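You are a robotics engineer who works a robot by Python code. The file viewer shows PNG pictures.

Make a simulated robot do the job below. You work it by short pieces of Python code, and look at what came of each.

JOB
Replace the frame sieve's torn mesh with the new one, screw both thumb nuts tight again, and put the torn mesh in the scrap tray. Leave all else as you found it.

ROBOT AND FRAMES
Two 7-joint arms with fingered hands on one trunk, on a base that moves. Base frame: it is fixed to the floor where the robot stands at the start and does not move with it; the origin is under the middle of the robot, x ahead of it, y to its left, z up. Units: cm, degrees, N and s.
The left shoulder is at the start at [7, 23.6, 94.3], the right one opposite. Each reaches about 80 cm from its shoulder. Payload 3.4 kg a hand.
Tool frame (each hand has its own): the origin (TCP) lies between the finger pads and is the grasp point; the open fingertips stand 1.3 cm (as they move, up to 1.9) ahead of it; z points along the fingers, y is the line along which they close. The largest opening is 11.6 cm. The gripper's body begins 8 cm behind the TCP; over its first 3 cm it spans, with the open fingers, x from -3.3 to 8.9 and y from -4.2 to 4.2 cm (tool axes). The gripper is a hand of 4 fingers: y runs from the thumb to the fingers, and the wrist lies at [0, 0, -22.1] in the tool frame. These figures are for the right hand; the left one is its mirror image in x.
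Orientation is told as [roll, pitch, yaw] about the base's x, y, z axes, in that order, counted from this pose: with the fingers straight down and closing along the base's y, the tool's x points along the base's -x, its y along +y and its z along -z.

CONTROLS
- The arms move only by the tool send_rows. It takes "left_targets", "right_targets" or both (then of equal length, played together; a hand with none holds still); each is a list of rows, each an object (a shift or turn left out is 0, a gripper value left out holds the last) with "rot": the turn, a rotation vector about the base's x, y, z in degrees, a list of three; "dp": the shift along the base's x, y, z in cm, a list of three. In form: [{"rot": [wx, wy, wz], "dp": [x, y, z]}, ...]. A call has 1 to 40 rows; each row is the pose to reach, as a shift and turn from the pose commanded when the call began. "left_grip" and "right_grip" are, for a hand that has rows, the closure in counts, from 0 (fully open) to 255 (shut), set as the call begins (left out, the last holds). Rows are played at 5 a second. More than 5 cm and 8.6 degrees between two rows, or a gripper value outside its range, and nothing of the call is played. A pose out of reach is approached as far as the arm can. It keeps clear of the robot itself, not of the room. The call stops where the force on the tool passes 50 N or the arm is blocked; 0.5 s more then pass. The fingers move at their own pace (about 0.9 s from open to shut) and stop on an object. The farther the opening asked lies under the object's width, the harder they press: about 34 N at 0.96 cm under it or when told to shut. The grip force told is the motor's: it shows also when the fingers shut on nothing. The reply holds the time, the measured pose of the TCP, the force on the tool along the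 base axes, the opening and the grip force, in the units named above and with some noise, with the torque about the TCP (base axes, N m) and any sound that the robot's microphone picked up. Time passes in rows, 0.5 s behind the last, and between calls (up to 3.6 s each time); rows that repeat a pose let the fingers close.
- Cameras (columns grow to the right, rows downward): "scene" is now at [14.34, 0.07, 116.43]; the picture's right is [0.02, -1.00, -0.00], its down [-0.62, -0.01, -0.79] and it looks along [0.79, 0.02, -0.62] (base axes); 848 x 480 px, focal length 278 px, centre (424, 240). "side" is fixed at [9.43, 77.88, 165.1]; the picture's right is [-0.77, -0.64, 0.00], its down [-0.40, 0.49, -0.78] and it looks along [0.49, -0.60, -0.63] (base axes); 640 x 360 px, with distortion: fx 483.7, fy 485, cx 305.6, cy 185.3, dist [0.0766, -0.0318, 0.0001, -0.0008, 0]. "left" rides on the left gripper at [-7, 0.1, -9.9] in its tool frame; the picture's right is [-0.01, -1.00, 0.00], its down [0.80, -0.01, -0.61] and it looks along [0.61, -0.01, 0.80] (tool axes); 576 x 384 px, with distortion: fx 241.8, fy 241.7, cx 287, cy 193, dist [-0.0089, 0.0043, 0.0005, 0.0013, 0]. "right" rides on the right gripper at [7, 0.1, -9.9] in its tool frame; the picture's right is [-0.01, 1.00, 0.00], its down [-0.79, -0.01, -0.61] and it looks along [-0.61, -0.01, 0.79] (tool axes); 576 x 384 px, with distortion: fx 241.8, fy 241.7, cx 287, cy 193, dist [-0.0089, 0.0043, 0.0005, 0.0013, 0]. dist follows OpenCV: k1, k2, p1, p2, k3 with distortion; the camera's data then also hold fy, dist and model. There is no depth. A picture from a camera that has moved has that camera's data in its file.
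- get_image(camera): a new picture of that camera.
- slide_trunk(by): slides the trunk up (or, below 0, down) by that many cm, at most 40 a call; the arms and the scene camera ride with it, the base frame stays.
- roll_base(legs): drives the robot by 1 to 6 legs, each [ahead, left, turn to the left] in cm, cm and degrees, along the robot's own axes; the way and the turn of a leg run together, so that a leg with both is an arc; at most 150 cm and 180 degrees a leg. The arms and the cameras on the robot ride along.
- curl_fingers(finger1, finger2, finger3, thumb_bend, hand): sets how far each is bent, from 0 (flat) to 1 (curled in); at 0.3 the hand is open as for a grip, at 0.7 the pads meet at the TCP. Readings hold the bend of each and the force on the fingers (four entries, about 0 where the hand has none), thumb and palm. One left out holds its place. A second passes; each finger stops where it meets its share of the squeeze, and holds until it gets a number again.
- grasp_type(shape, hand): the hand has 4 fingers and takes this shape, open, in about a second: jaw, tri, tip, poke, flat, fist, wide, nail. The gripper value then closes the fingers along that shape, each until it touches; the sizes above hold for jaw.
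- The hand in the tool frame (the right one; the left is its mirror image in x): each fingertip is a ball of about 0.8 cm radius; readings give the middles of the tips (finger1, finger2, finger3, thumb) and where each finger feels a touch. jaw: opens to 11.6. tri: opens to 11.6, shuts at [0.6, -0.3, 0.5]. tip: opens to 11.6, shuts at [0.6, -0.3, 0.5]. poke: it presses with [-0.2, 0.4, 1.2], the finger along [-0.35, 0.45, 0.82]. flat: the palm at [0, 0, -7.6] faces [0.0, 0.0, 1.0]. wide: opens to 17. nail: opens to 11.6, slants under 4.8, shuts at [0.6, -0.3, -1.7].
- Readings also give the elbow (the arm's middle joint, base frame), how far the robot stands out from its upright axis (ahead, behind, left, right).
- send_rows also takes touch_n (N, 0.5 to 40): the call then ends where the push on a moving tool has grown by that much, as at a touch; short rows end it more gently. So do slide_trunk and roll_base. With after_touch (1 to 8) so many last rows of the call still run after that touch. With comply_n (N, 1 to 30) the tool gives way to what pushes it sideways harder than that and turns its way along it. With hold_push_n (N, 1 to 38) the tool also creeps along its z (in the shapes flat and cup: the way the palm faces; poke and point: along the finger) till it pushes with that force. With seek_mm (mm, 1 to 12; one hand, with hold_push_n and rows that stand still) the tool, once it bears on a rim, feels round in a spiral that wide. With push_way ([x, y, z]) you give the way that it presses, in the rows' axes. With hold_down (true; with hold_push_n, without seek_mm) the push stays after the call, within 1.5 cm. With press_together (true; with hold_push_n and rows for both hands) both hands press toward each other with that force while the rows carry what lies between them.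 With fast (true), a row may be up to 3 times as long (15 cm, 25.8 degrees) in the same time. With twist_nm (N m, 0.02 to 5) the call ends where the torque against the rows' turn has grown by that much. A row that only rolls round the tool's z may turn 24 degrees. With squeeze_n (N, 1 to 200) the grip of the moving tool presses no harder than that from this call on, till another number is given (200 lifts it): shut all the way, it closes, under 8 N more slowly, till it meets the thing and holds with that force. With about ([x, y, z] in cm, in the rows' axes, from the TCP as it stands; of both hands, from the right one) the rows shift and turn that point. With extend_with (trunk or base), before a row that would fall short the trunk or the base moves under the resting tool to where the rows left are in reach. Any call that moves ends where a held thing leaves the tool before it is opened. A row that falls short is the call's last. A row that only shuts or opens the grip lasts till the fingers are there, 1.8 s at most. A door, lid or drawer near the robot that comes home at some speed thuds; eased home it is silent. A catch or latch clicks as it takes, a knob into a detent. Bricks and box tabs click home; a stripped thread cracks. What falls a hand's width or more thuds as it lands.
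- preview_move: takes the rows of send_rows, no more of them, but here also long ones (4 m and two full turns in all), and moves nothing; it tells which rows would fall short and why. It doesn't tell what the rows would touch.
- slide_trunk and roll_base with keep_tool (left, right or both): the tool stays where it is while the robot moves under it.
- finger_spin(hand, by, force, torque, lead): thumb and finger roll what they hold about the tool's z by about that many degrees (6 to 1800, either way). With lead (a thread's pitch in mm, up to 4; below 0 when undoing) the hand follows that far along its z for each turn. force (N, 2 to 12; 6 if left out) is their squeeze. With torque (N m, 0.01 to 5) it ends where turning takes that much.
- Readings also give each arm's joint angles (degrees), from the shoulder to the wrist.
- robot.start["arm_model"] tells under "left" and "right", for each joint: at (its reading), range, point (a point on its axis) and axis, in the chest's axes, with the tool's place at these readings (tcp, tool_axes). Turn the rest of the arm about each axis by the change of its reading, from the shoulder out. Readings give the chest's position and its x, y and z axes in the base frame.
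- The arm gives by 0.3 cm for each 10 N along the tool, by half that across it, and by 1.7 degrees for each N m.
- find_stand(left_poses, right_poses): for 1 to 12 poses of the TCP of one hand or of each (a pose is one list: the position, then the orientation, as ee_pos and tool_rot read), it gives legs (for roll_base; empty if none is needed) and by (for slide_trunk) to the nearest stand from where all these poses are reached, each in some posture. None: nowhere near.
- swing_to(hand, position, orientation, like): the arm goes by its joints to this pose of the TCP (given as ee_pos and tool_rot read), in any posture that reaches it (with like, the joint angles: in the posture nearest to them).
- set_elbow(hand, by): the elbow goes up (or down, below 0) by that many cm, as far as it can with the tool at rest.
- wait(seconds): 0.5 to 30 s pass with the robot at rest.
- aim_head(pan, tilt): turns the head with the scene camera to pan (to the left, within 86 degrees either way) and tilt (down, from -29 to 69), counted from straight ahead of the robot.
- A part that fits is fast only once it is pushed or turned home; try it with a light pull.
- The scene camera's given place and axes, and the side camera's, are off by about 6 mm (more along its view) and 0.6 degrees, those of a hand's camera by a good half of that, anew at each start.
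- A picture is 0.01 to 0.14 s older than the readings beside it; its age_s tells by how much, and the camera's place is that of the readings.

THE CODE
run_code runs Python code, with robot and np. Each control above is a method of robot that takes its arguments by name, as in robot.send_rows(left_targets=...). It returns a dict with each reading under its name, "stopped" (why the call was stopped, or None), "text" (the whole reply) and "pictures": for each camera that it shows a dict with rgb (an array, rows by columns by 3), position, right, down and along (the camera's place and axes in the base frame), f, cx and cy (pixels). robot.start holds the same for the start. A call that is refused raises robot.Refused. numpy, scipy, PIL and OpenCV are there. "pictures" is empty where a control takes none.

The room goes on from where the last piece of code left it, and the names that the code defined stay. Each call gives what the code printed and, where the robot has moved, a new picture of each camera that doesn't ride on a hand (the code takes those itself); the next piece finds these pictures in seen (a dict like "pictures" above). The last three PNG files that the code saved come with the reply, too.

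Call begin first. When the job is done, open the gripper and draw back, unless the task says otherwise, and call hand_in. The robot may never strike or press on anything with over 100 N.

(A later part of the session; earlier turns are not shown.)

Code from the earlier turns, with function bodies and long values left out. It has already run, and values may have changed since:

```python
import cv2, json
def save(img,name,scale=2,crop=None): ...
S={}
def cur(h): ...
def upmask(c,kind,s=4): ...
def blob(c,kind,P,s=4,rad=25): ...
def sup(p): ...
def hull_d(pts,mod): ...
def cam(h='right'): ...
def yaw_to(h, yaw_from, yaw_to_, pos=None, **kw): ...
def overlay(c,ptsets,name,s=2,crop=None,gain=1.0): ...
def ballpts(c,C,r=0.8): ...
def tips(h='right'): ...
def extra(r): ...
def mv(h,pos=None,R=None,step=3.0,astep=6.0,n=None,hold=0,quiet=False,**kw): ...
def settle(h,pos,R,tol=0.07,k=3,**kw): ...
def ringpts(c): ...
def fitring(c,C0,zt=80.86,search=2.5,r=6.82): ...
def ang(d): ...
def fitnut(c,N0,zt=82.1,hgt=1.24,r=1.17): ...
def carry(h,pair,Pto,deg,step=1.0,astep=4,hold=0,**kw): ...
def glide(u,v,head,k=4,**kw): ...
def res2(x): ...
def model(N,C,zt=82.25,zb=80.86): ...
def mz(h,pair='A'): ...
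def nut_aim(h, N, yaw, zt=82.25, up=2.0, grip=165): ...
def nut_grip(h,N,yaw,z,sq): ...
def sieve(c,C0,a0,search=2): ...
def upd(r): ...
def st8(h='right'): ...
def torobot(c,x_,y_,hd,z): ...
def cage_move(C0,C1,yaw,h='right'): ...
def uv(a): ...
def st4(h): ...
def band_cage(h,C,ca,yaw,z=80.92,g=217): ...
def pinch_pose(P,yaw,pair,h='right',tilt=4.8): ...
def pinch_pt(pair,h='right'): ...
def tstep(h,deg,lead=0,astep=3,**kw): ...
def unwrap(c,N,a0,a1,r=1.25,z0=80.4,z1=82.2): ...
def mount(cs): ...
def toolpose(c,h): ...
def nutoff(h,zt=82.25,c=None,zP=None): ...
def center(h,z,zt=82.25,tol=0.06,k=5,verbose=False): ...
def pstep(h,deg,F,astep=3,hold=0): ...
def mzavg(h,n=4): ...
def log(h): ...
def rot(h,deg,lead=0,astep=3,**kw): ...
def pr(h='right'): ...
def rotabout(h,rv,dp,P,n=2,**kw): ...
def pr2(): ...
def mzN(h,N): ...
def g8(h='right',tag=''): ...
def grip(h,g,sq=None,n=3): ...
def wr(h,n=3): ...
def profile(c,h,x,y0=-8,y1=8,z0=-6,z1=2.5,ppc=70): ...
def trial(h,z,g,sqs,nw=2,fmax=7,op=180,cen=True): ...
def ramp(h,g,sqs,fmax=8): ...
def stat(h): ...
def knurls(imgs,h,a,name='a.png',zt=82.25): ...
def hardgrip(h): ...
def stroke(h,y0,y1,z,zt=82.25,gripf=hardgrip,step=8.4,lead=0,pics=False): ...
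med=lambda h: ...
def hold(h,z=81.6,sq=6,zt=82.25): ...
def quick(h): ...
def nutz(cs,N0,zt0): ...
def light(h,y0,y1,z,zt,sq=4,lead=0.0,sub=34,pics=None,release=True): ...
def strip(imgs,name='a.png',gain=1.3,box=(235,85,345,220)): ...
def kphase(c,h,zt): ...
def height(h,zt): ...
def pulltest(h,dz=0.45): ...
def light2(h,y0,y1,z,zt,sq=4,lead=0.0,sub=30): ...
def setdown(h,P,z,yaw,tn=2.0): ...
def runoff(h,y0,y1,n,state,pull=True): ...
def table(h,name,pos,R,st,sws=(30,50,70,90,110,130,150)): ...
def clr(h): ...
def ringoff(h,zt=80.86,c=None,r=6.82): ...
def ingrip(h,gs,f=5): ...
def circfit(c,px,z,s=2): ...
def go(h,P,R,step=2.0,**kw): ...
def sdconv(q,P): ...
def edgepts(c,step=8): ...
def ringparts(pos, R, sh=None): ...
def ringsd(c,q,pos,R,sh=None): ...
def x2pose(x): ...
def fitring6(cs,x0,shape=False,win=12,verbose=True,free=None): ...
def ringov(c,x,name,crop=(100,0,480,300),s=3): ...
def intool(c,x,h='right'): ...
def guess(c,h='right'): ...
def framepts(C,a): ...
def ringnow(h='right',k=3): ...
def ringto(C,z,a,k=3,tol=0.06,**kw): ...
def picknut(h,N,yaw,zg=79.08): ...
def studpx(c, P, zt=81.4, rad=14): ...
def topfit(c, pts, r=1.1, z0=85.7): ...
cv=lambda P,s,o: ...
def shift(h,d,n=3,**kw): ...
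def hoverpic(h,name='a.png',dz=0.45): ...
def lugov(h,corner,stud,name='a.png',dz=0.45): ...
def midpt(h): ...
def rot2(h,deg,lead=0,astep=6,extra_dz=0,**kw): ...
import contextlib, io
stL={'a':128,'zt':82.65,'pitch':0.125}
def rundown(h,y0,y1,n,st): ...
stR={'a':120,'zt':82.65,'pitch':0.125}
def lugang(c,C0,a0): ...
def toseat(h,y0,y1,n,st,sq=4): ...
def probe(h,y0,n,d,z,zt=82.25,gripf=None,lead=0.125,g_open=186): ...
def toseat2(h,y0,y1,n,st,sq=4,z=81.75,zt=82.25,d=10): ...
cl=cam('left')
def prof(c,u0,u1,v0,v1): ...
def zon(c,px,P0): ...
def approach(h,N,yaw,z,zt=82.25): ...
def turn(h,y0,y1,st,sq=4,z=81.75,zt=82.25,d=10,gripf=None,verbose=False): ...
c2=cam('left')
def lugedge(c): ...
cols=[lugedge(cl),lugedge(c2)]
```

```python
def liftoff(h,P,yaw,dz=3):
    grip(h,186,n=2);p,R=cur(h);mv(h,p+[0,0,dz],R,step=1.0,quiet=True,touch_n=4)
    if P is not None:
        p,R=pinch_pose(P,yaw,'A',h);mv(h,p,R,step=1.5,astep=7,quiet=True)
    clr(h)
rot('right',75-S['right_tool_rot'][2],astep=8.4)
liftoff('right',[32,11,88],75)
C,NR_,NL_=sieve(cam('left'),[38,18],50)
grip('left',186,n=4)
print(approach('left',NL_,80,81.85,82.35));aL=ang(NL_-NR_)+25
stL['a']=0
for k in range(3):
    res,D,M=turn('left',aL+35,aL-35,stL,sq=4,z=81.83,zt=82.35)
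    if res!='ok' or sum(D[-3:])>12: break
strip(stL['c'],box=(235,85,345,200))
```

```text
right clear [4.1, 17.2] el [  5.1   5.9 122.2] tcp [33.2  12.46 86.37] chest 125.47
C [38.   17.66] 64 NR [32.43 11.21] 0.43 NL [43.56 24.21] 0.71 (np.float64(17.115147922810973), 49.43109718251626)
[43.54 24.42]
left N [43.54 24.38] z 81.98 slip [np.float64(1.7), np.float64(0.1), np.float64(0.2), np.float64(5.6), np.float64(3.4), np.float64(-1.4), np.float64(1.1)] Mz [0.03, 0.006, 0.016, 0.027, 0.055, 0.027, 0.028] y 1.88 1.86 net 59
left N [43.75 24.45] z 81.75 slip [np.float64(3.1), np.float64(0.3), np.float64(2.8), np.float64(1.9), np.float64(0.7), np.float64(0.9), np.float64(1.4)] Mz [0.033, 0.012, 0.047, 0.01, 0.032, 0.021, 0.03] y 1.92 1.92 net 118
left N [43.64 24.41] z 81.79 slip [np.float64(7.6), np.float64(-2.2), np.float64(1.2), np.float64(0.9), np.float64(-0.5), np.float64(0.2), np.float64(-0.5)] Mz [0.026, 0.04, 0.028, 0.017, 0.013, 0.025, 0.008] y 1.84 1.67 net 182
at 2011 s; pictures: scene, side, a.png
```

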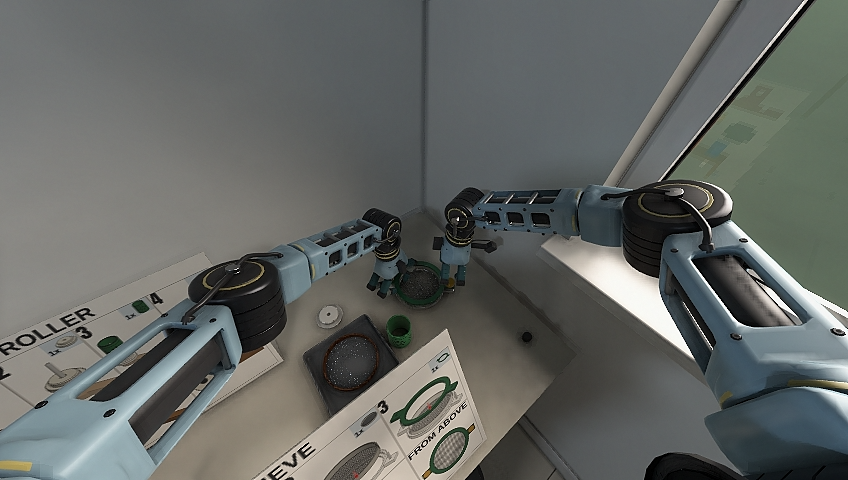

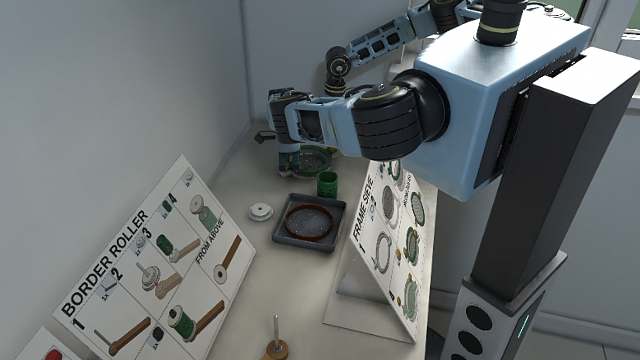

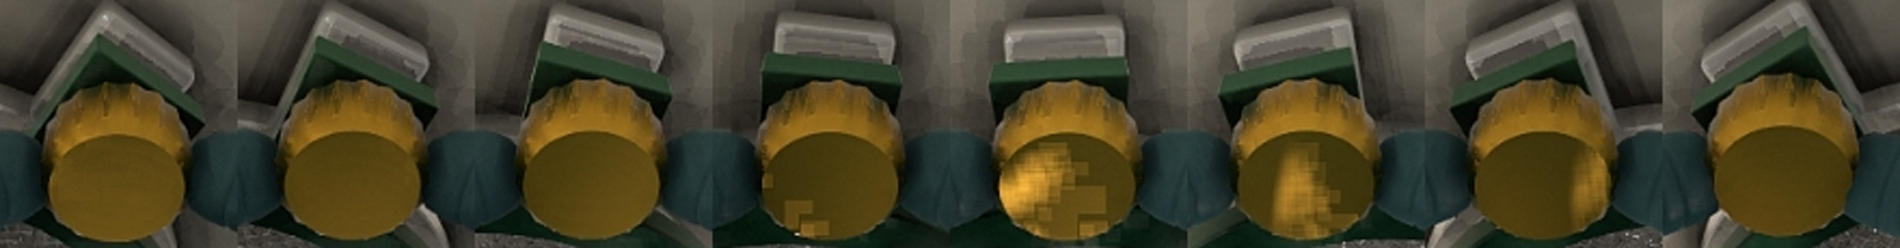

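```python
for k in range(5):
    res,D,M=turn('left',aL+35,aL-35,stL,sq=4,z=81.78,zt=82.28)
    if res!='ok' or sum(D[-3:])>12 or np.mean(M[-3:])>0.055: break
strip(stL['c'],box=(235,85,345,200))
```

```text
left N [43.92 24.3 ] z 81.93 slip [np.float64(1.2), np.float64(0.4), np.float64(-0.9), np.float64(1.5), np.float64(-0.9), np.float64(1.0), np.float64(4.6)] Mz [-0.006, 0.004, 0.014, 0.037, 0.049, 0.073, -0.016] y 1.94 1.94 net 245
left N [43.85 24.31] z 81.65 slip [np.float64(1.1), np.float64(0.3), np.float64(0.4), np.float64(1.3), np.float64(-1.3), np.float64(-0.1), np.float64(5.4)] Mz [0.03, 0.067, 0.024, 0.015, 0.036, 0.058, 0.03] y 1.8 1.65 net 308
left N [43.84 24.27] z 81.69 slip [np.float64(1.5), np.float64(-0.4), np.float64(1.8), np.float64(1.5), np.float64(-0.5), np.float64(0.7), np.float64(-2.6)] Mz [0.039, 0.046, -0.002, 0.019, -0.023, -0.015, 0.047] y 1.92 1.92 net 376
left N [43.95 24.38] z 81.74 slip [np.float64(2.6), np.float64(0.2), np.float64(-0.5), np.float64(1.0), np.float64(0.7), np.float64(-1.7), np.float64(-0.1)] Mz [0.011, 0.007, -0.016, 0.036, 0.053, 0.026, 0.041] y 1.88 1.9 net 443
left N [43.9  24.41] z 81.74 slip [np.float64(4.2), np.float64(-0.5), np.float64(1.8), np.float64(-0.2), np.float64(2.2), np.float64(-3.0), np.float64(0.9)] Mz [0.044, 0.076, 0.037, 0.046, 0.004, 0.03, -0.015] y 1.9 1.81 net 508
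at 2073 s; pictures: scene, side, a.png
```

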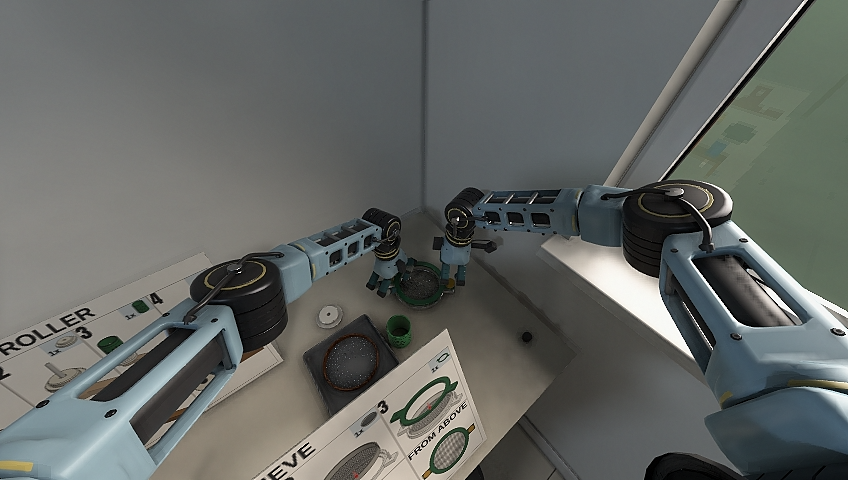

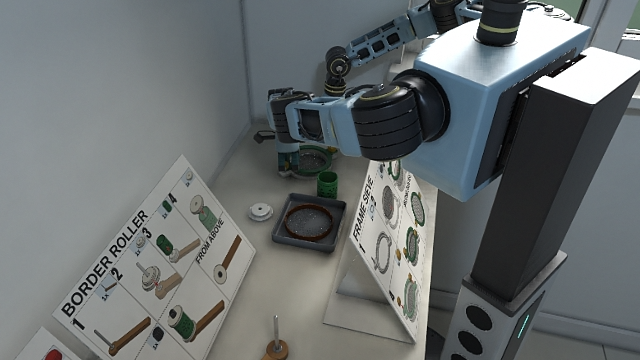

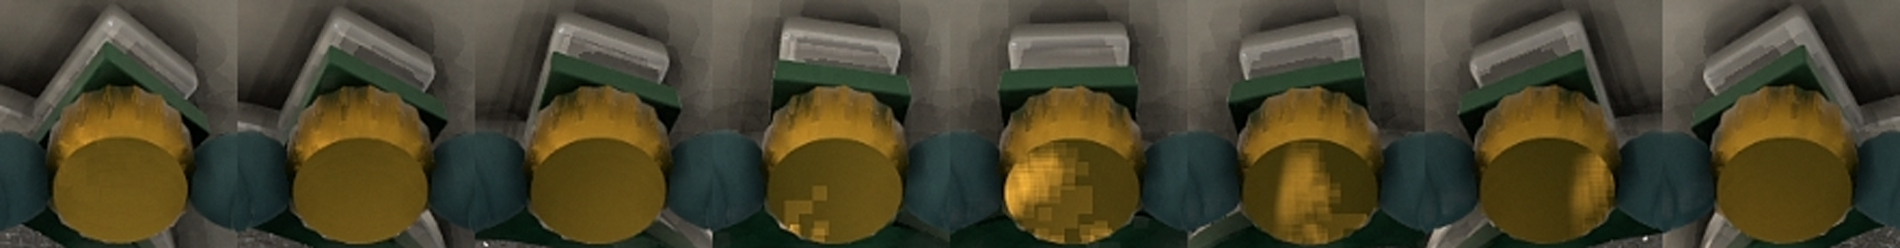

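```python
for k in range(3):
    res,D,M=turn('left',aL+35,aL-35,stL,sq=4,z=81.75,zt=82.25)
    if res!='ok' or sum(D[-3:])>9 or np.mean(M[-3:])>0.05: break
strip(stL['c'],box=(235,85,345,200))
```

```text
ABORT z 81.67 yaw 89.3 y 1.48 -1.61 tz -1.77 -1.84 B y 1.15 rel [[0.0, -0.26, -0.07], [0.09, 0.26, 0.11]] ff 2.1 3.1 gf 3.8 F [1.2, 0.4, -0.1] Mz 0.044 
left N [43.91 24.37] z 81.67 slip [np.float64(10.3), np.float64(2.9)] Mz [-0.02, 0.044] y 1.65 1.54 net 515
at 2080 s; pictures: scene, side, a.png
```

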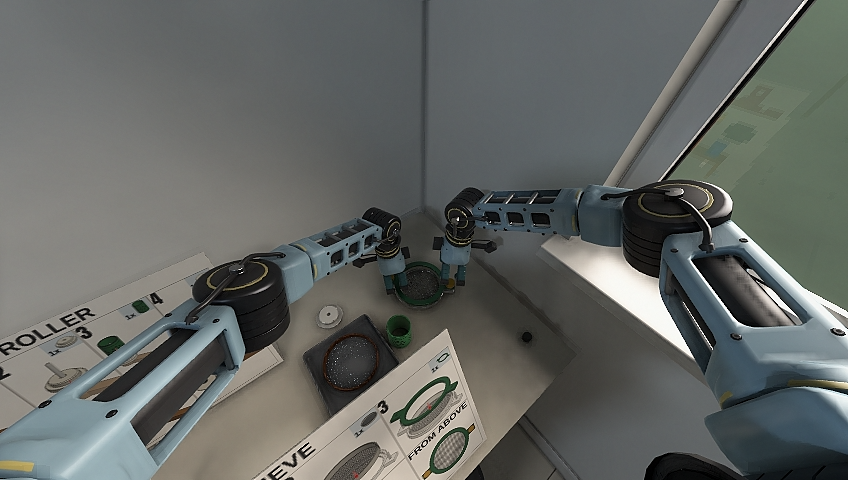

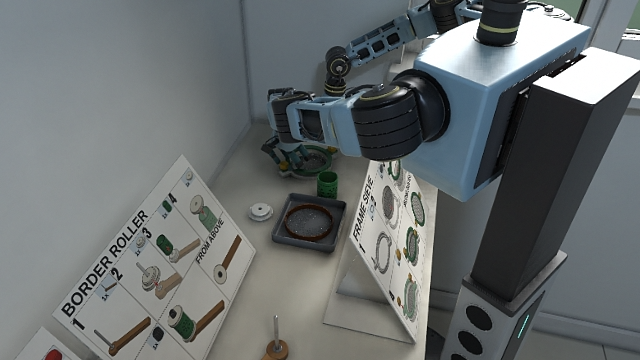

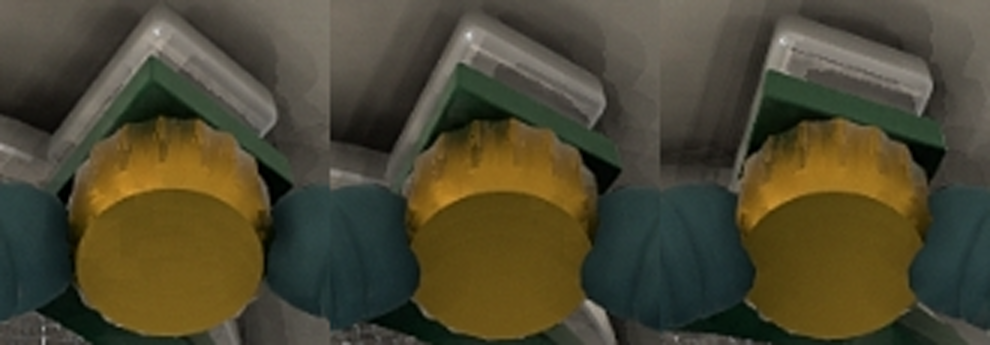

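```python
res,D,M=turn('left',aL+25,aL-25,stL,sq=6,z=81.68,zt=82.25,d=8.33,verbose=True)
strip(stL['c'],box=(235,85,345,200))
```

```text
slip 12.7 z 81.55 yaw 90.9 y 1.61 -1.86 tz -1.83 -1.76 B y 1.33 rel [[0.03, -0.56, -0.01], [0.06, 0.47, -0.04]] ff 1.7 2.2 gf 2.6 F [-0.2, -0.8, -0.3] Mz -0.014 
slip 0.8 z 81.59 yaw 82.8 y 1.61 -1.86 tz -1.83 -1.76 B y 1.33 rel [[-0.07, -0.53, 0.01], [0.13, 0.5, -0.16]] ff 2.2 1.8 gf 3.2 F [-0.1, -0.3, 0.7] Mz 0.019 
slip 1.8 z 81.75 yaw 74.5 y 1.61 -1.86 tz -1.83 -1.76 B y 1.33 rel [[-0.06, -0.48, 0.03], [0.14, 0.44, -0.02]] ff 2.0 2.3 gf 2.9 F [-0.5, 0.5, -0.1] Mz 0.027 
slip -1.8 z 81.62 yaw 66.1 y 1.61 -1.86 tz -1.83 -1.76 B y 1.33 rel [[0.01, -0.51, 0.03], [0.08, 0.4, 0.05]] ff 2.5 2.2 gf 2.8 F [0.2, 1.1, -0.2] Mz -0.015 
slip 0.6 z 81.53 yaw 57.9 y 1.61 -1.86 tz -1.83 -1.76 B y 1.33 rel [[-0.04, -0.49, -0.02], [0.13, 0.48, 0.0]] ff 2.7 2.1 gf 3.0 F [0.0, 0.5, 1.8] Mz 0.005 
slip 1.7 z 81.75 yaw 49.3 y 1.54 -1.80 tz -1.93 -1.78 B y 1.26 rel [[0.04, -0.44, 0.06], [0.12, 0.44, -0.03]] ff 1.5 1.2 gf 3.1 F [-1.6, 0.1, -0.2] Mz 0.024 
left N [44.01 24.29] z 81.72 slip [np.float64(12.7), np.float64(0.8), np.float64(1.8), np.float64(-1.8), np.float64(0.6), np.float64(1.7)] Mz [-0.014, 0.019, 0.027, -0.015, 0.005, 0.024] y 1.74 1.67 net 549
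at 2091 s; pictures: scene, side, a.png
```

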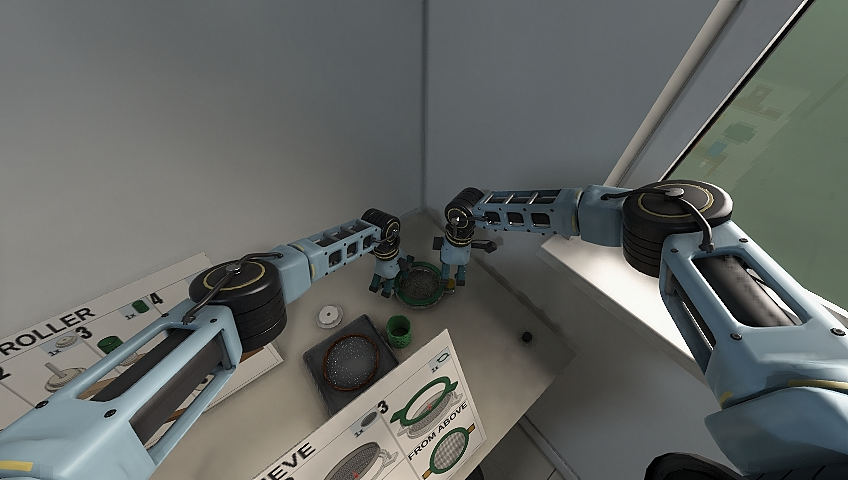

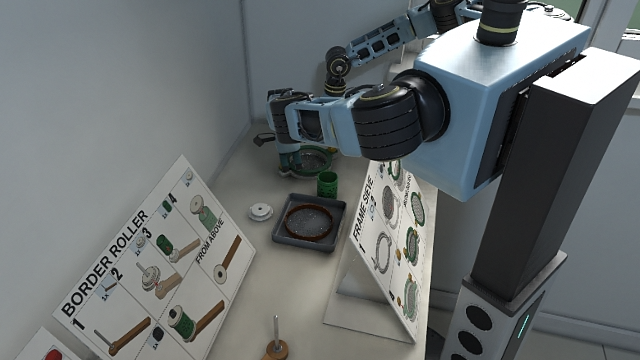

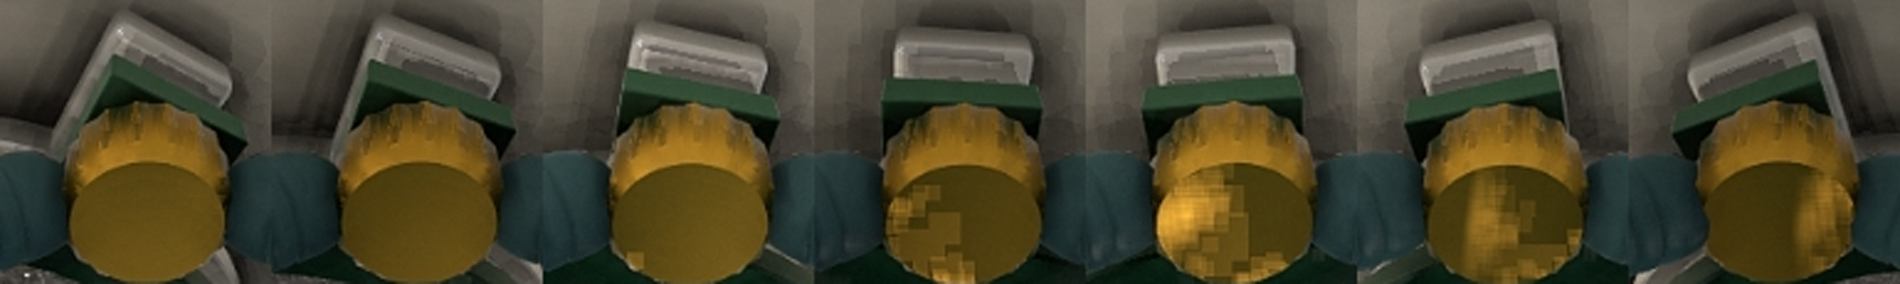

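```python
for k in range(4):
    res,D,M=turn('left',aL+32,aL-32,stL,sq=5,z=81.72,zt=82.25,d=8)
    if sum(D[-3:])>10 or np.mean(M[-3:])>0.05: break
strip(stL['c'],box=(235,85,345,200))
```

```text
ABORT z 81.67 yaw 98.4 y 1.59 -1.49 tz -1.79 -1.80 B y 0.90 rel [[-0.05, -0.3, 0.06], [0.04, 0.24, 0.02]] ff 3.1 3.4 gf 5.2 F [-0.2, -0.7, 0.4] Mz 0.064 
left N [43.99 24.24] z 81.63 slip [np.float64(4.7)] Mz [0.064] y 1.54 1.54 net 552
at 2097 s; pictures: scene, side, a.png
```

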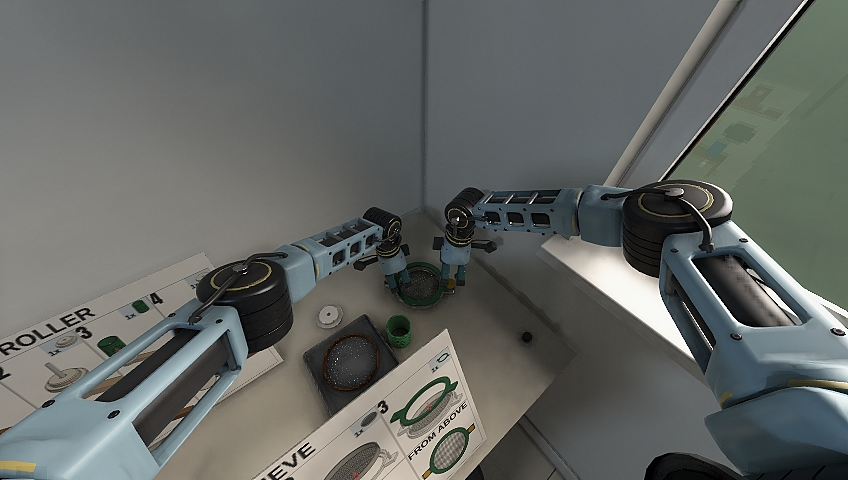

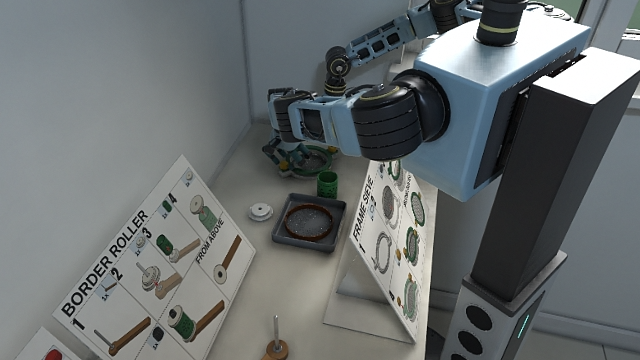

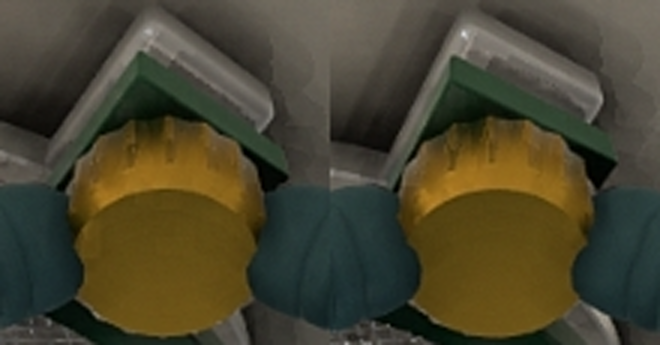

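```python
for k in range(5):
    res,D,M=turn('left',aL+20,aL-20,stL,sq=5,z=81.82,zt=82.25,d=8)
    if res!='ok' or sum(D[-3:])>10 or np.mean(M[-3:])>0.055: break
strip(stL['c'],box=(235,85,345,200))
```

```text
left N [44.03 24.3 ] z 81.62 slip [np.float64(8.2), np.float64(3.5), np.float64(2.1), np.float64(-0.2), np.float64(1.8)] Mz [0.038, 0.031, 0.064, 0.067, 0.032] y 1.89 1.85 net 577
left N [44.04 24.28] z 81.66 slip [np.float64(6.6), np.float64(3.7), np.float64(2.0), np.float64(1.7), np.float64(-0.1)] Mz [0.065, 0.048, 0.103, 0.027, 0.083] y 1.84 1.84 net 603
at 2113 s; pictures: scene, side, a.png
```

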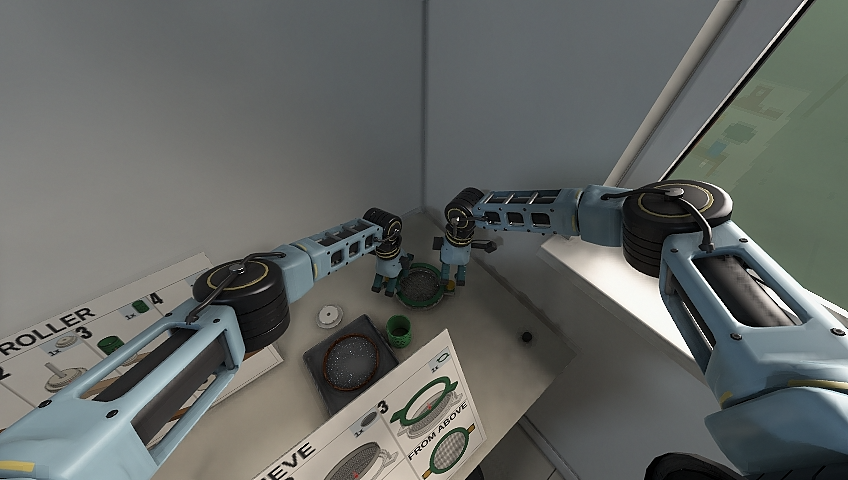

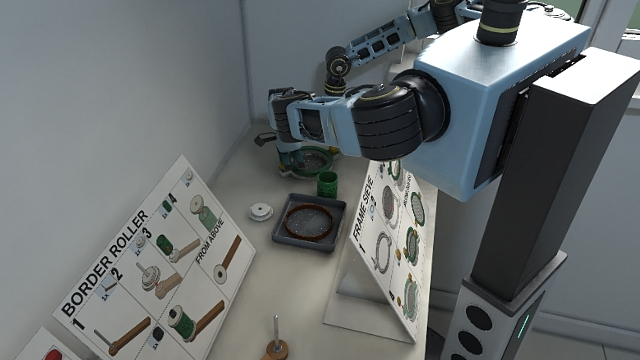

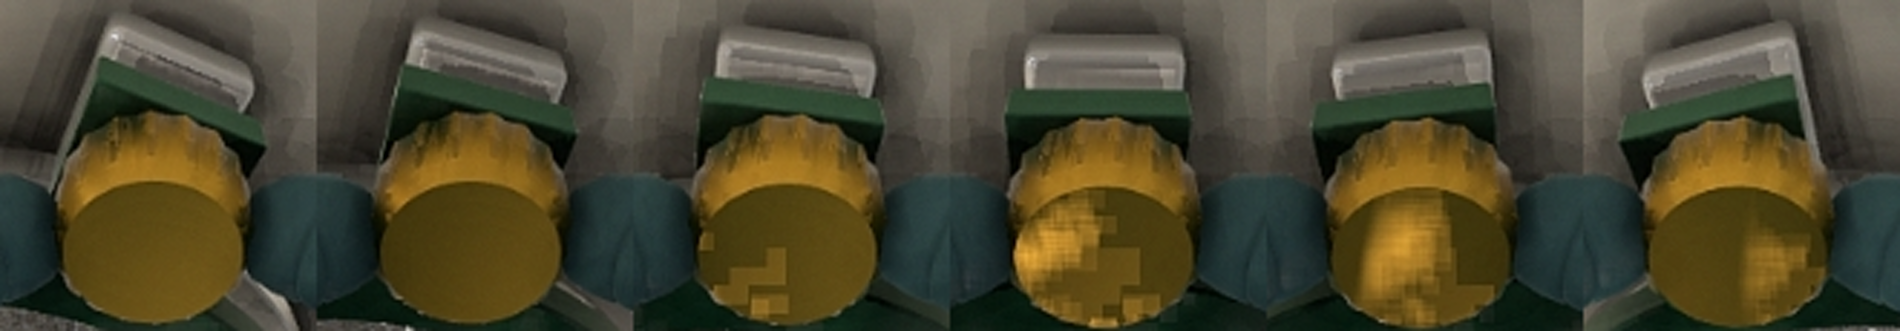

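```python
C,NR_,NL_=sieve(cam('right'),[38.3,17.8],49);aL=ang(NL_-NR_)+25;print(aL)
rot('left',aL-S['left_tool_rot'][2],astep=8.4)
print(approach('right',NR_,aL,81.8))
print(hold('left',81.72,6))
stR['a']=0
for k in range(5):
    res,D,M=turn('right',aL+16,aL-16,stR,sq=6,z=81.78,zt=82.25,d=8)
    if res!='ok' or sum(D[-3:])>10 or np.mean(M[-3:])>0.07 or not stat('left'): break
g8('left');strip(stR['c'],box=(235,85,345,200));clr('right')
```

```text
C [37.76 18.42] 52 NR [31.95 12.6 ] 0.52 NL [43.62 24.05] 0.83 (np.float64(16.34594788270786), 44.44873731826814)
69.44873731826814
[31.88 12.59]
(array([43.81, 24.25]), array([-0.01,  0.05]))
  sq3 z 81.74 yaw 69.5 y 1.92 -1.98 tz -1.70 -1.82 B y 1.44 rel [[0.12, -0.61, 0.06], [0.0, 0.57, 0.03]] ff 2.6 2.5 gf 3.2 F [0.08, 0.02, 0.24] Mz -0.022 
  sq6 z 81.73 yaw 69.5 y 1.92 -1.98 tz -1.70 -1.82 B y 1.09 rel [[0.1, -0.59, -0.02], [-0.03, 0.71, 0.03]] ff 5.8 5.6 gf 6.1 F [0.04, 0.22, -0.07] Mz 0.001 
True
right N [31.95 12.54] z 81.87 slip [np.float64(4.0), np.float64(2.3), np.float64(0.1), np.float64(-2.1)] Mz [0.064, 0.023, 0.061, -0.012] y 1.81 1.81 net 28
right N [32.02 12.38] z 81.77 slip [np.float64(1.6), np.float64(4.1), np.float64(1.8), np.float64(2.4)] Mz [0.059, 0.028, 0.022, 0.035] y 1.86 1.86 net 50
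right N [32.05 12.5 ] z 81.72 slip [np.float64(3.3), np.float64(3.5), np.float64(-0.2), np.float64(0.4)] Mz [0.036, 0.047, 0.063, 0.004] y 1.84 1.84 net 75
right N [32.08 12.39] z 81.82 slip [np.float64(3.4), np.float64(4.8), np.float64(0.9), np.float64(-0.8)] Mz [0.03, 0.028, 0.036, 0.079] y 1.86 1.86 net 99
right N [32.25 12.43] z 81.85 slip [np.float64(3.4), np.float64(1.8), np.float64(-1.4), np.float64(0.9)] Mz [0.06, 0.052, 0.055, 0.079] y 1.92 1.92 net 126
 z 81.76 yaw 69.5 y 1.92 -1.89 tz -1.70 -1.78 B y 1.22 rel [[0.25, -0.65, -0.03], [-0.08, 0.54, -0.11]] ff 3.5 3.5 gf 3.2 F [-0.07, -0.35, -0.03] Mz -0.036 
   right clear [4.9, 14.4] el [  6.9   8.3 118.8] tcp [33.93 13.22 80.27] chest 125.75
at 2163 s; pictures: scene, side, a.png
```

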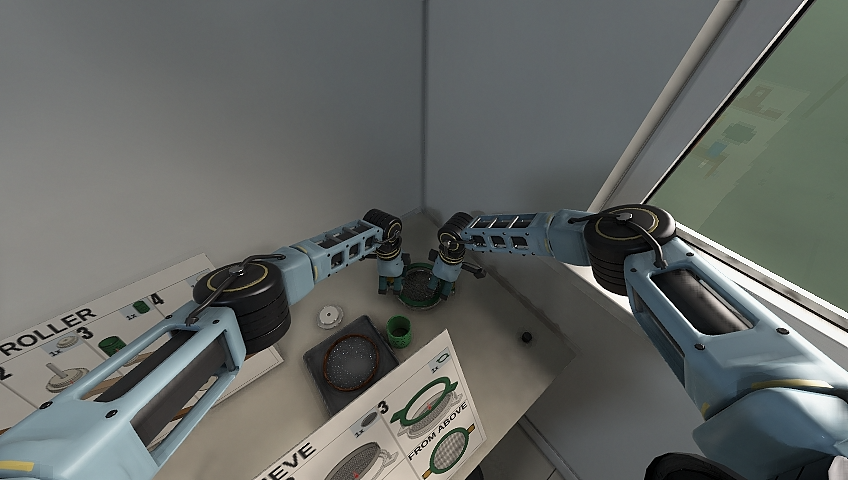

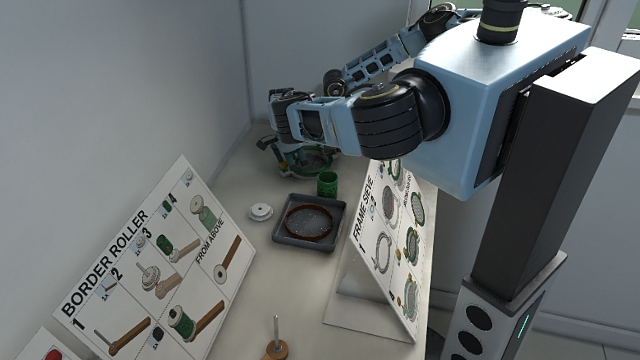

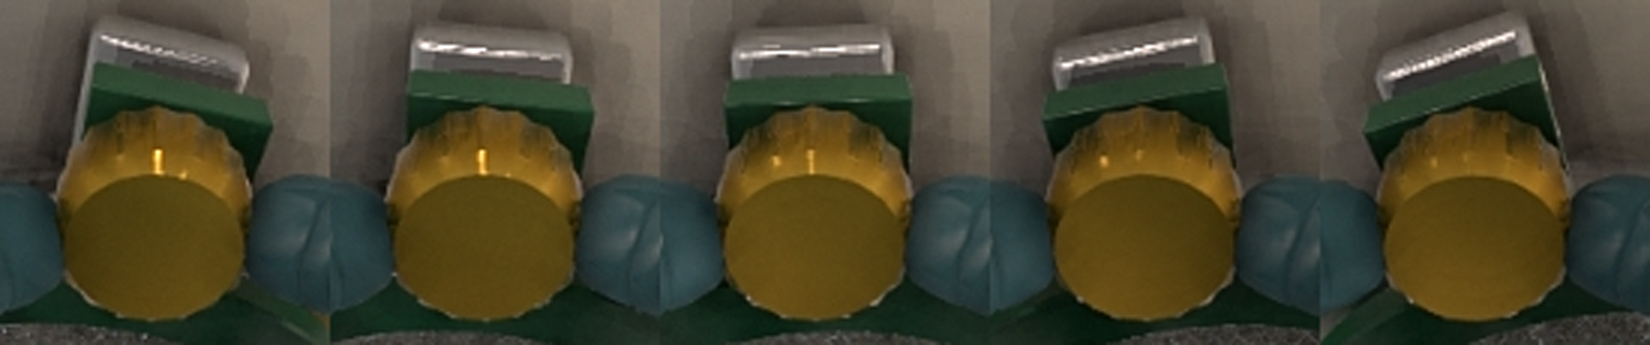

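```python
def mzavg(h,n=2):
    m=[mz(h)]
    for i in range(n): upd(robot.wait(seconds=0.5));m.append(mz(h))
    return round(float(np.mean(m)),3)
def gripN(sq):
    if sq>=30: return hardgrip
    return lambda h: ramp(h,240,[4,sq] if sq<=15 else [4,14,sq])
def tighten(h,st,sq,span=24,d=8,z=81.68,lim=0.3,na=2):
    o='left' if h=='right' else 'right'
    rot(h,aL+span/2-S[h+'_tool_rot'][2],astep=8.4)
    N,dt=center(h,z,82.25,tol=0.05)
    with contextlib.redirect_stdout(io.StringIO()) as f: ok=gripN(sq)(h)
    if not ok: print(f.getvalue());return 'abort',[],[]
    ims=[cam(h)];ph=[kphase(ims[0],h,82.25)[0]];D=[];M=[];res='ok';Y=[];FF=[]
    for i in range(int(round(span/d))):
        rot2(h,-d,lead=0.125,astep=8.5)
        if not stat(h): g8(h,'ABORT');res='abort';break
        M.append(mzavg(h,na));ims.append(cam(h));ph.append(kphase(ims[-1],h,82.25)[0]);D.append(round(float((ph[-1]-ph[-2]+6)%20-6),1))
        ft=S[h+'_fingertips'];Y.append(round((ft[0][1]-ft[3][1])/2,2));FF.append(S[h+'_finger forces'][0])
        if not stat(h): g8(h,'ABORT');res='abort';break
        if M[-1]>=lim: res='tight';break
    grip(h,188);ims.append(cam(h));st['c']=ims;st['a']+=d*len(D)-sum(D)
    print(h,'N',N,'z %.2f'%pinch_pt('A',h)[2],'slip',D,'Mz',M,'y',Y,'ff',FF,'net',round(st['a']),'| other ok',stat(o),S[o+'_finger forces'][0],S[o+'_ft_force']);return res,D,M
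def rehold(h,z=81.72,sq=7):
    grip(h,188,n=2);rot(h,aL-S[h+'_tool_rot'][2],astep=8.4)
    with contextlib.redirect_stdout(io.StringIO()) as f: ok=hold(h,z,sq)
    print('hold',h,ok,f.getvalue().split('\n')[0]);return ok
rehold('left')
for k in range(4):
    res,D,M=tighten('right',stR,14,lim=0.12)
    if res!='ok' or not stat('left'): break
strip(stR['c'],box=(235,85,345,200))
```

```text
hold left True (array([43.79, 24.28]), array([-0.01, -0.04]))
right N [32.35 12.02] z 81.63 slip [5.1, 2.8, -0.6] Mz [0.077, 0.071, 0.067] y [1.77, 1.75, 1.75] ff [15.2, 13.7, 13.6] net 142 | other ok True 7.1 [-1.0, -0.5, 0.0]
right N [32.18 11.96] z 81.56 slip [3.9, 4.2, -1.4] Mz [0.093, 0.079, 0.104] y [1.77, 1.77, 1.79] ff [13.3, 13.6, 13.6] net 160 | other ok True 7.2 [-0.4, -0.5, -0.5]
right N [32.54 11.95] z 81.70 slip [4.5, 4.1, -1.1] Mz [0.095, 0.119, 0.124] y [1.81, 1.81, 1.81] ff [14.0, 14.1, 14.5] net 176 | other ok True 7.1 [0.6, -0.2, -0.1]
at 2202 s; pictures: scene, side, a.png
```

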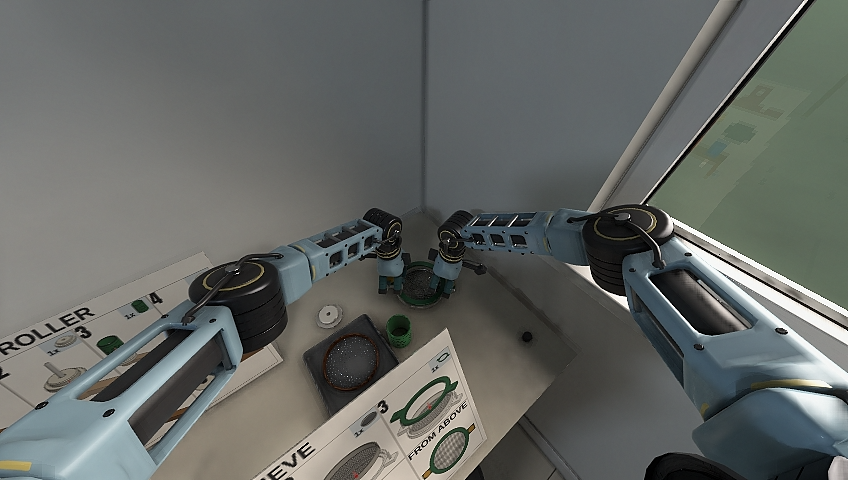

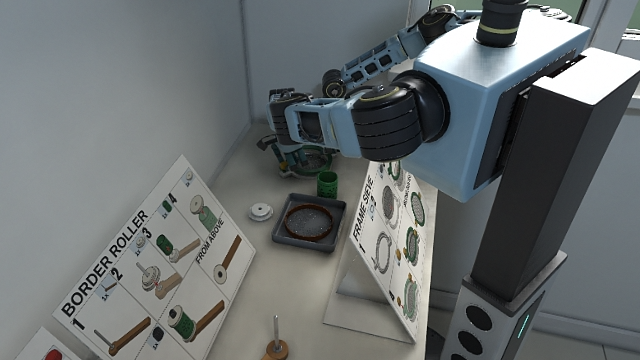

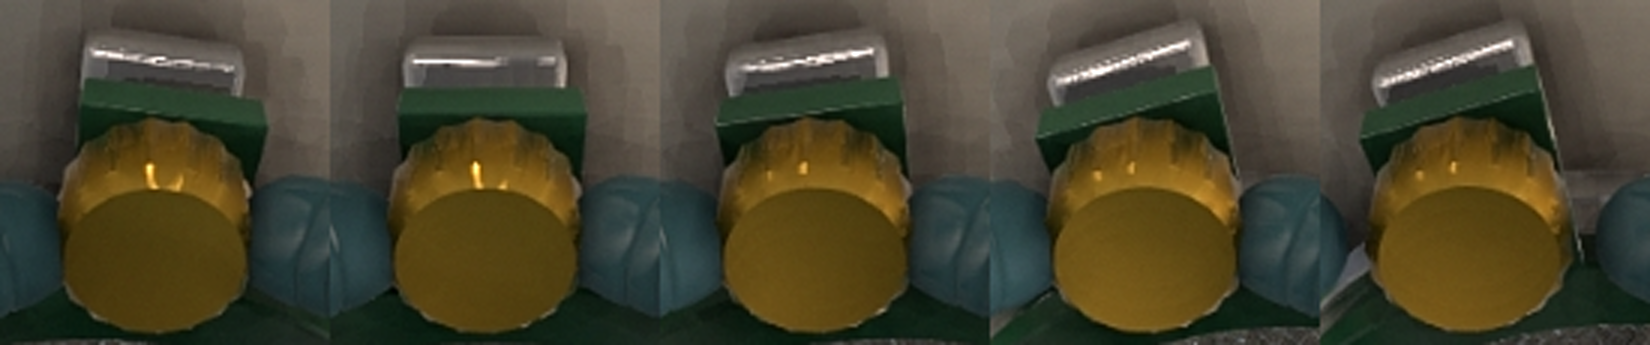

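```python
def upaL():
    global aL
    NL_=nutoff('left')[0];NR_=nutoff('right')[0];aL=ang(NL_-NR_)+25;print('nuts',NL_,NR_,'aL %.1f'%aL)
upaL();grip('left',188,n=2);rehold('right')
stL['a']=0
for k in range(4):
    res,D,M=tighten('left',stL,14,lim=0.13)
    if res!='ok' or not stat('right'): break
strip(stL['c'],box=(235,85,345,200))
```

```text
nuts [43.66 24.33] [32.46 11.97] aL 72.8
hold right True (array([32.58, 11.85]), array([-0.02,  0.01]))
left N [43.61 24.39] z 81.55 slip [13.6, 2.8] Mz [0.092, 0.157] y [1.81, 1.75] ff [11.8, 11.8] net 0 | other ok True 7.7 [-1.1, -2.0, -0.6]
at 2217 s; pictures: scene, side, a.png
```

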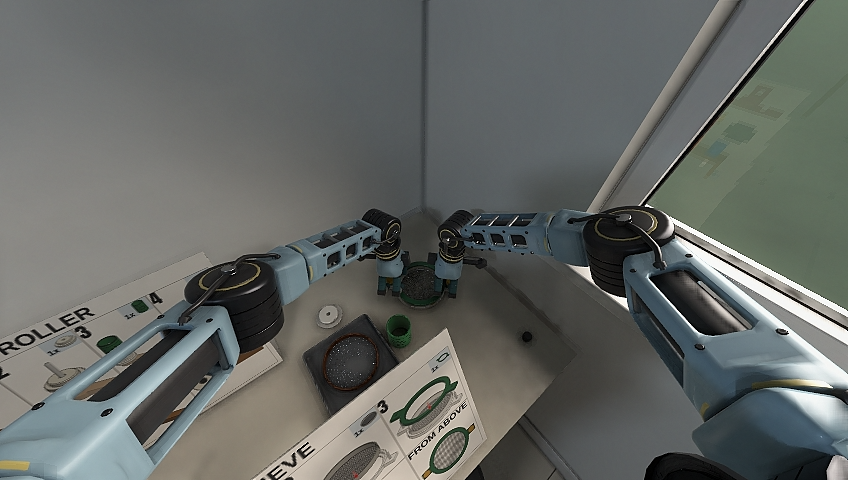

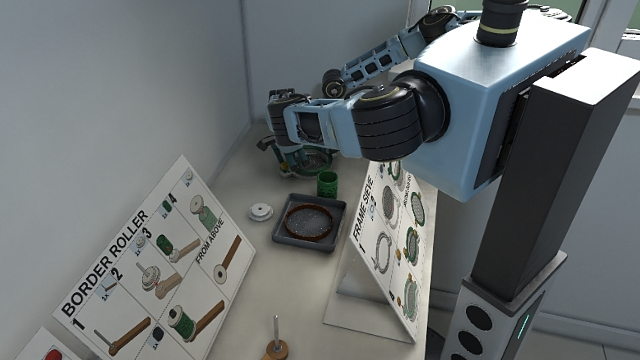

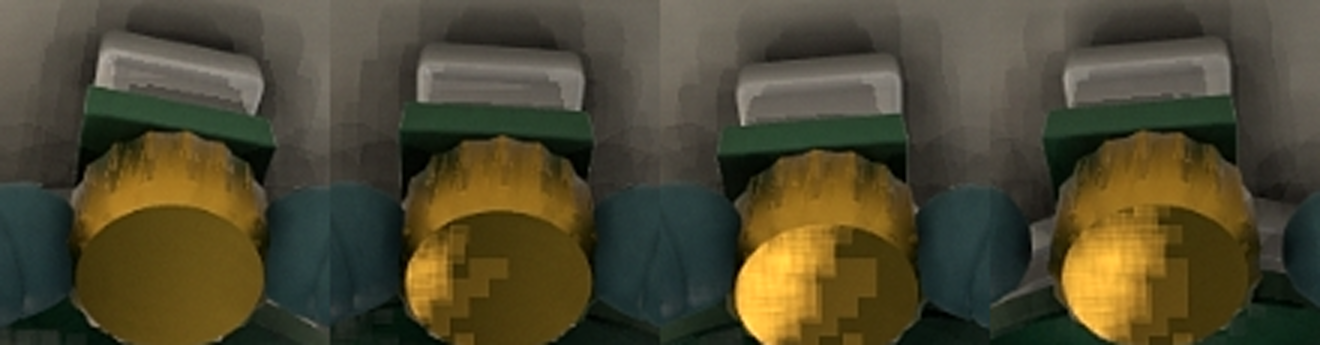

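```python
def tight2(h,st,span=16,d=8,z=81.68,lim=0.3,na=1,sq=34,xoff=0.0):
    o='left' if h=='right' else 'right'
    rot(h,aL+span/2-S[h+'_tool_rot'][2],astep=8.4)
    N,dt=center(h,z,82.25,tol=0.05)
    if xoff: upd(robot.send_rows(**{h+'_targets':[{'dp':(cur(h)[1][:,0]*[1,1,0]*xoff).tolist()}]*2}))
    c0=cam(h)
    if not gripN(sq)(h): return 'abort',[],[]
    ims=[c0,cam(h)];ph=[kphase(ims[1],h,82.25)[0]];D=[];M=[];res='ok'
    for i in range(int(round(span/d))):
        rot2(h,-d,lead=0.125,astep=8.5)
        if not stat(h): g8(h,'ABORT');res='abort';break
        M.append(mzavg(h,na));ims.append(cam(h));ph.append(kphase(ims[-1],h,82.25)[0]);D.append(round(float((ph[-1]-ph[-2]+6)%20-6),1));g8(h,'  slip %.1f M %.3f'%(D[-1],M[-1]))
        if not stat(h): print('ABORT');res='abort';break
        if M[-1]>=lim: res='tight';break
    grip(h,188);ims.append(cam(h));st['c']=ims;st['a']+=d*len(D)-sum(D)
    print(h,'N',N,'net',round(st['a']),'| other ok',stat(o),S[o+'_finger forces'][0],S[o+'_ft_force']);return res,D,M
g8('right');print(tight2('left',stL));strip(stL['c'],box=(235,85,345,220))
```

```text
z 81.75 yaw 72.5 y 1.74 -1.91 tz -1.70 -1.68 B y 0.97 rel [[0.07, -0.56, -0.01], [-0.1, 0.57, -0.04]] ff 7.7 7.6 gf 7.3 F [-1.12, -1.78, 0.53] Mz 0.019 
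  sq4 z 81.70 yaw 80.9 y 1.89 -1.86 tz -1.66 -1.66 B y 1.27 rel [[-0.05, -0.58, 0.05], [0.04, 0.56, -0.06]] ff 3.0 3.0 gf 4.6 F [-0.02, -0.03, 0.22] Mz 0.011 
  sq14 z 81.68 yaw 81.0 y 1.81 -1.72 tz -1.85 -1.79 B y 0.55 rel [[-0.06, -0.47, 0.04], [0.22, 0.39, 0.0]] ff 12.9 13.5 gf 14.0 F [0.3, 0.05, -0.18] Mz 0.084 
  sq27 z 81.73 yaw 81.0 y 1.81 -1.70 tz -1.85 -1.80 B y 0.47 rel [[-0.02, -0.5, 0.01], [0.06, 0.41, 0.01]] ff 24.8 25.8 gf 26.8 F [0.27, -0.26, -0.23] Mz 0.101 
  sq200 z 81.73 yaw 81.1 y 1.72 -1.70 tz -1.77 -1.80 B y 0.47 rel [[-0.09, -0.42, 0.01], [0.02, 0.36, 0.07]] ff 32.9 34.0 gf 34.3 F [1.23, 0.18, -0.06] Mz 0.181 
  slip -2.2 M 0.178 z 81.65 yaw 72.9 y 1.72 -1.70 tz -1.77 -1.80 B y 0.47 rel [[-0.15, -0.48, 0.06], [0.07, 0.32, 0.06]] ff 33.2 35.2 gf 33.9 F [2.02, 1.22, 0.12] Mz 0.164 
  slip -0.4 M 0.186 z 81.61 yaw 65.3 y 1.72 -1.70 tz -1.77 -1.80 B y 0.47 rel [[-0.1, -0.44, -0.01], [0.11, 0.36, 0.05]] ff 33.7 34.7 gf 33.9 F [1.26, 1.83, 0.32] Mz 0.227 
left N [43.51 24.38] net 18 | other ok True 7.7 [0.3, -0.6, 0.1]
('ok', [-2.2, -0.4], [0.178, 0.186])
at 2226 s; pictures: scene, side, a.png
```

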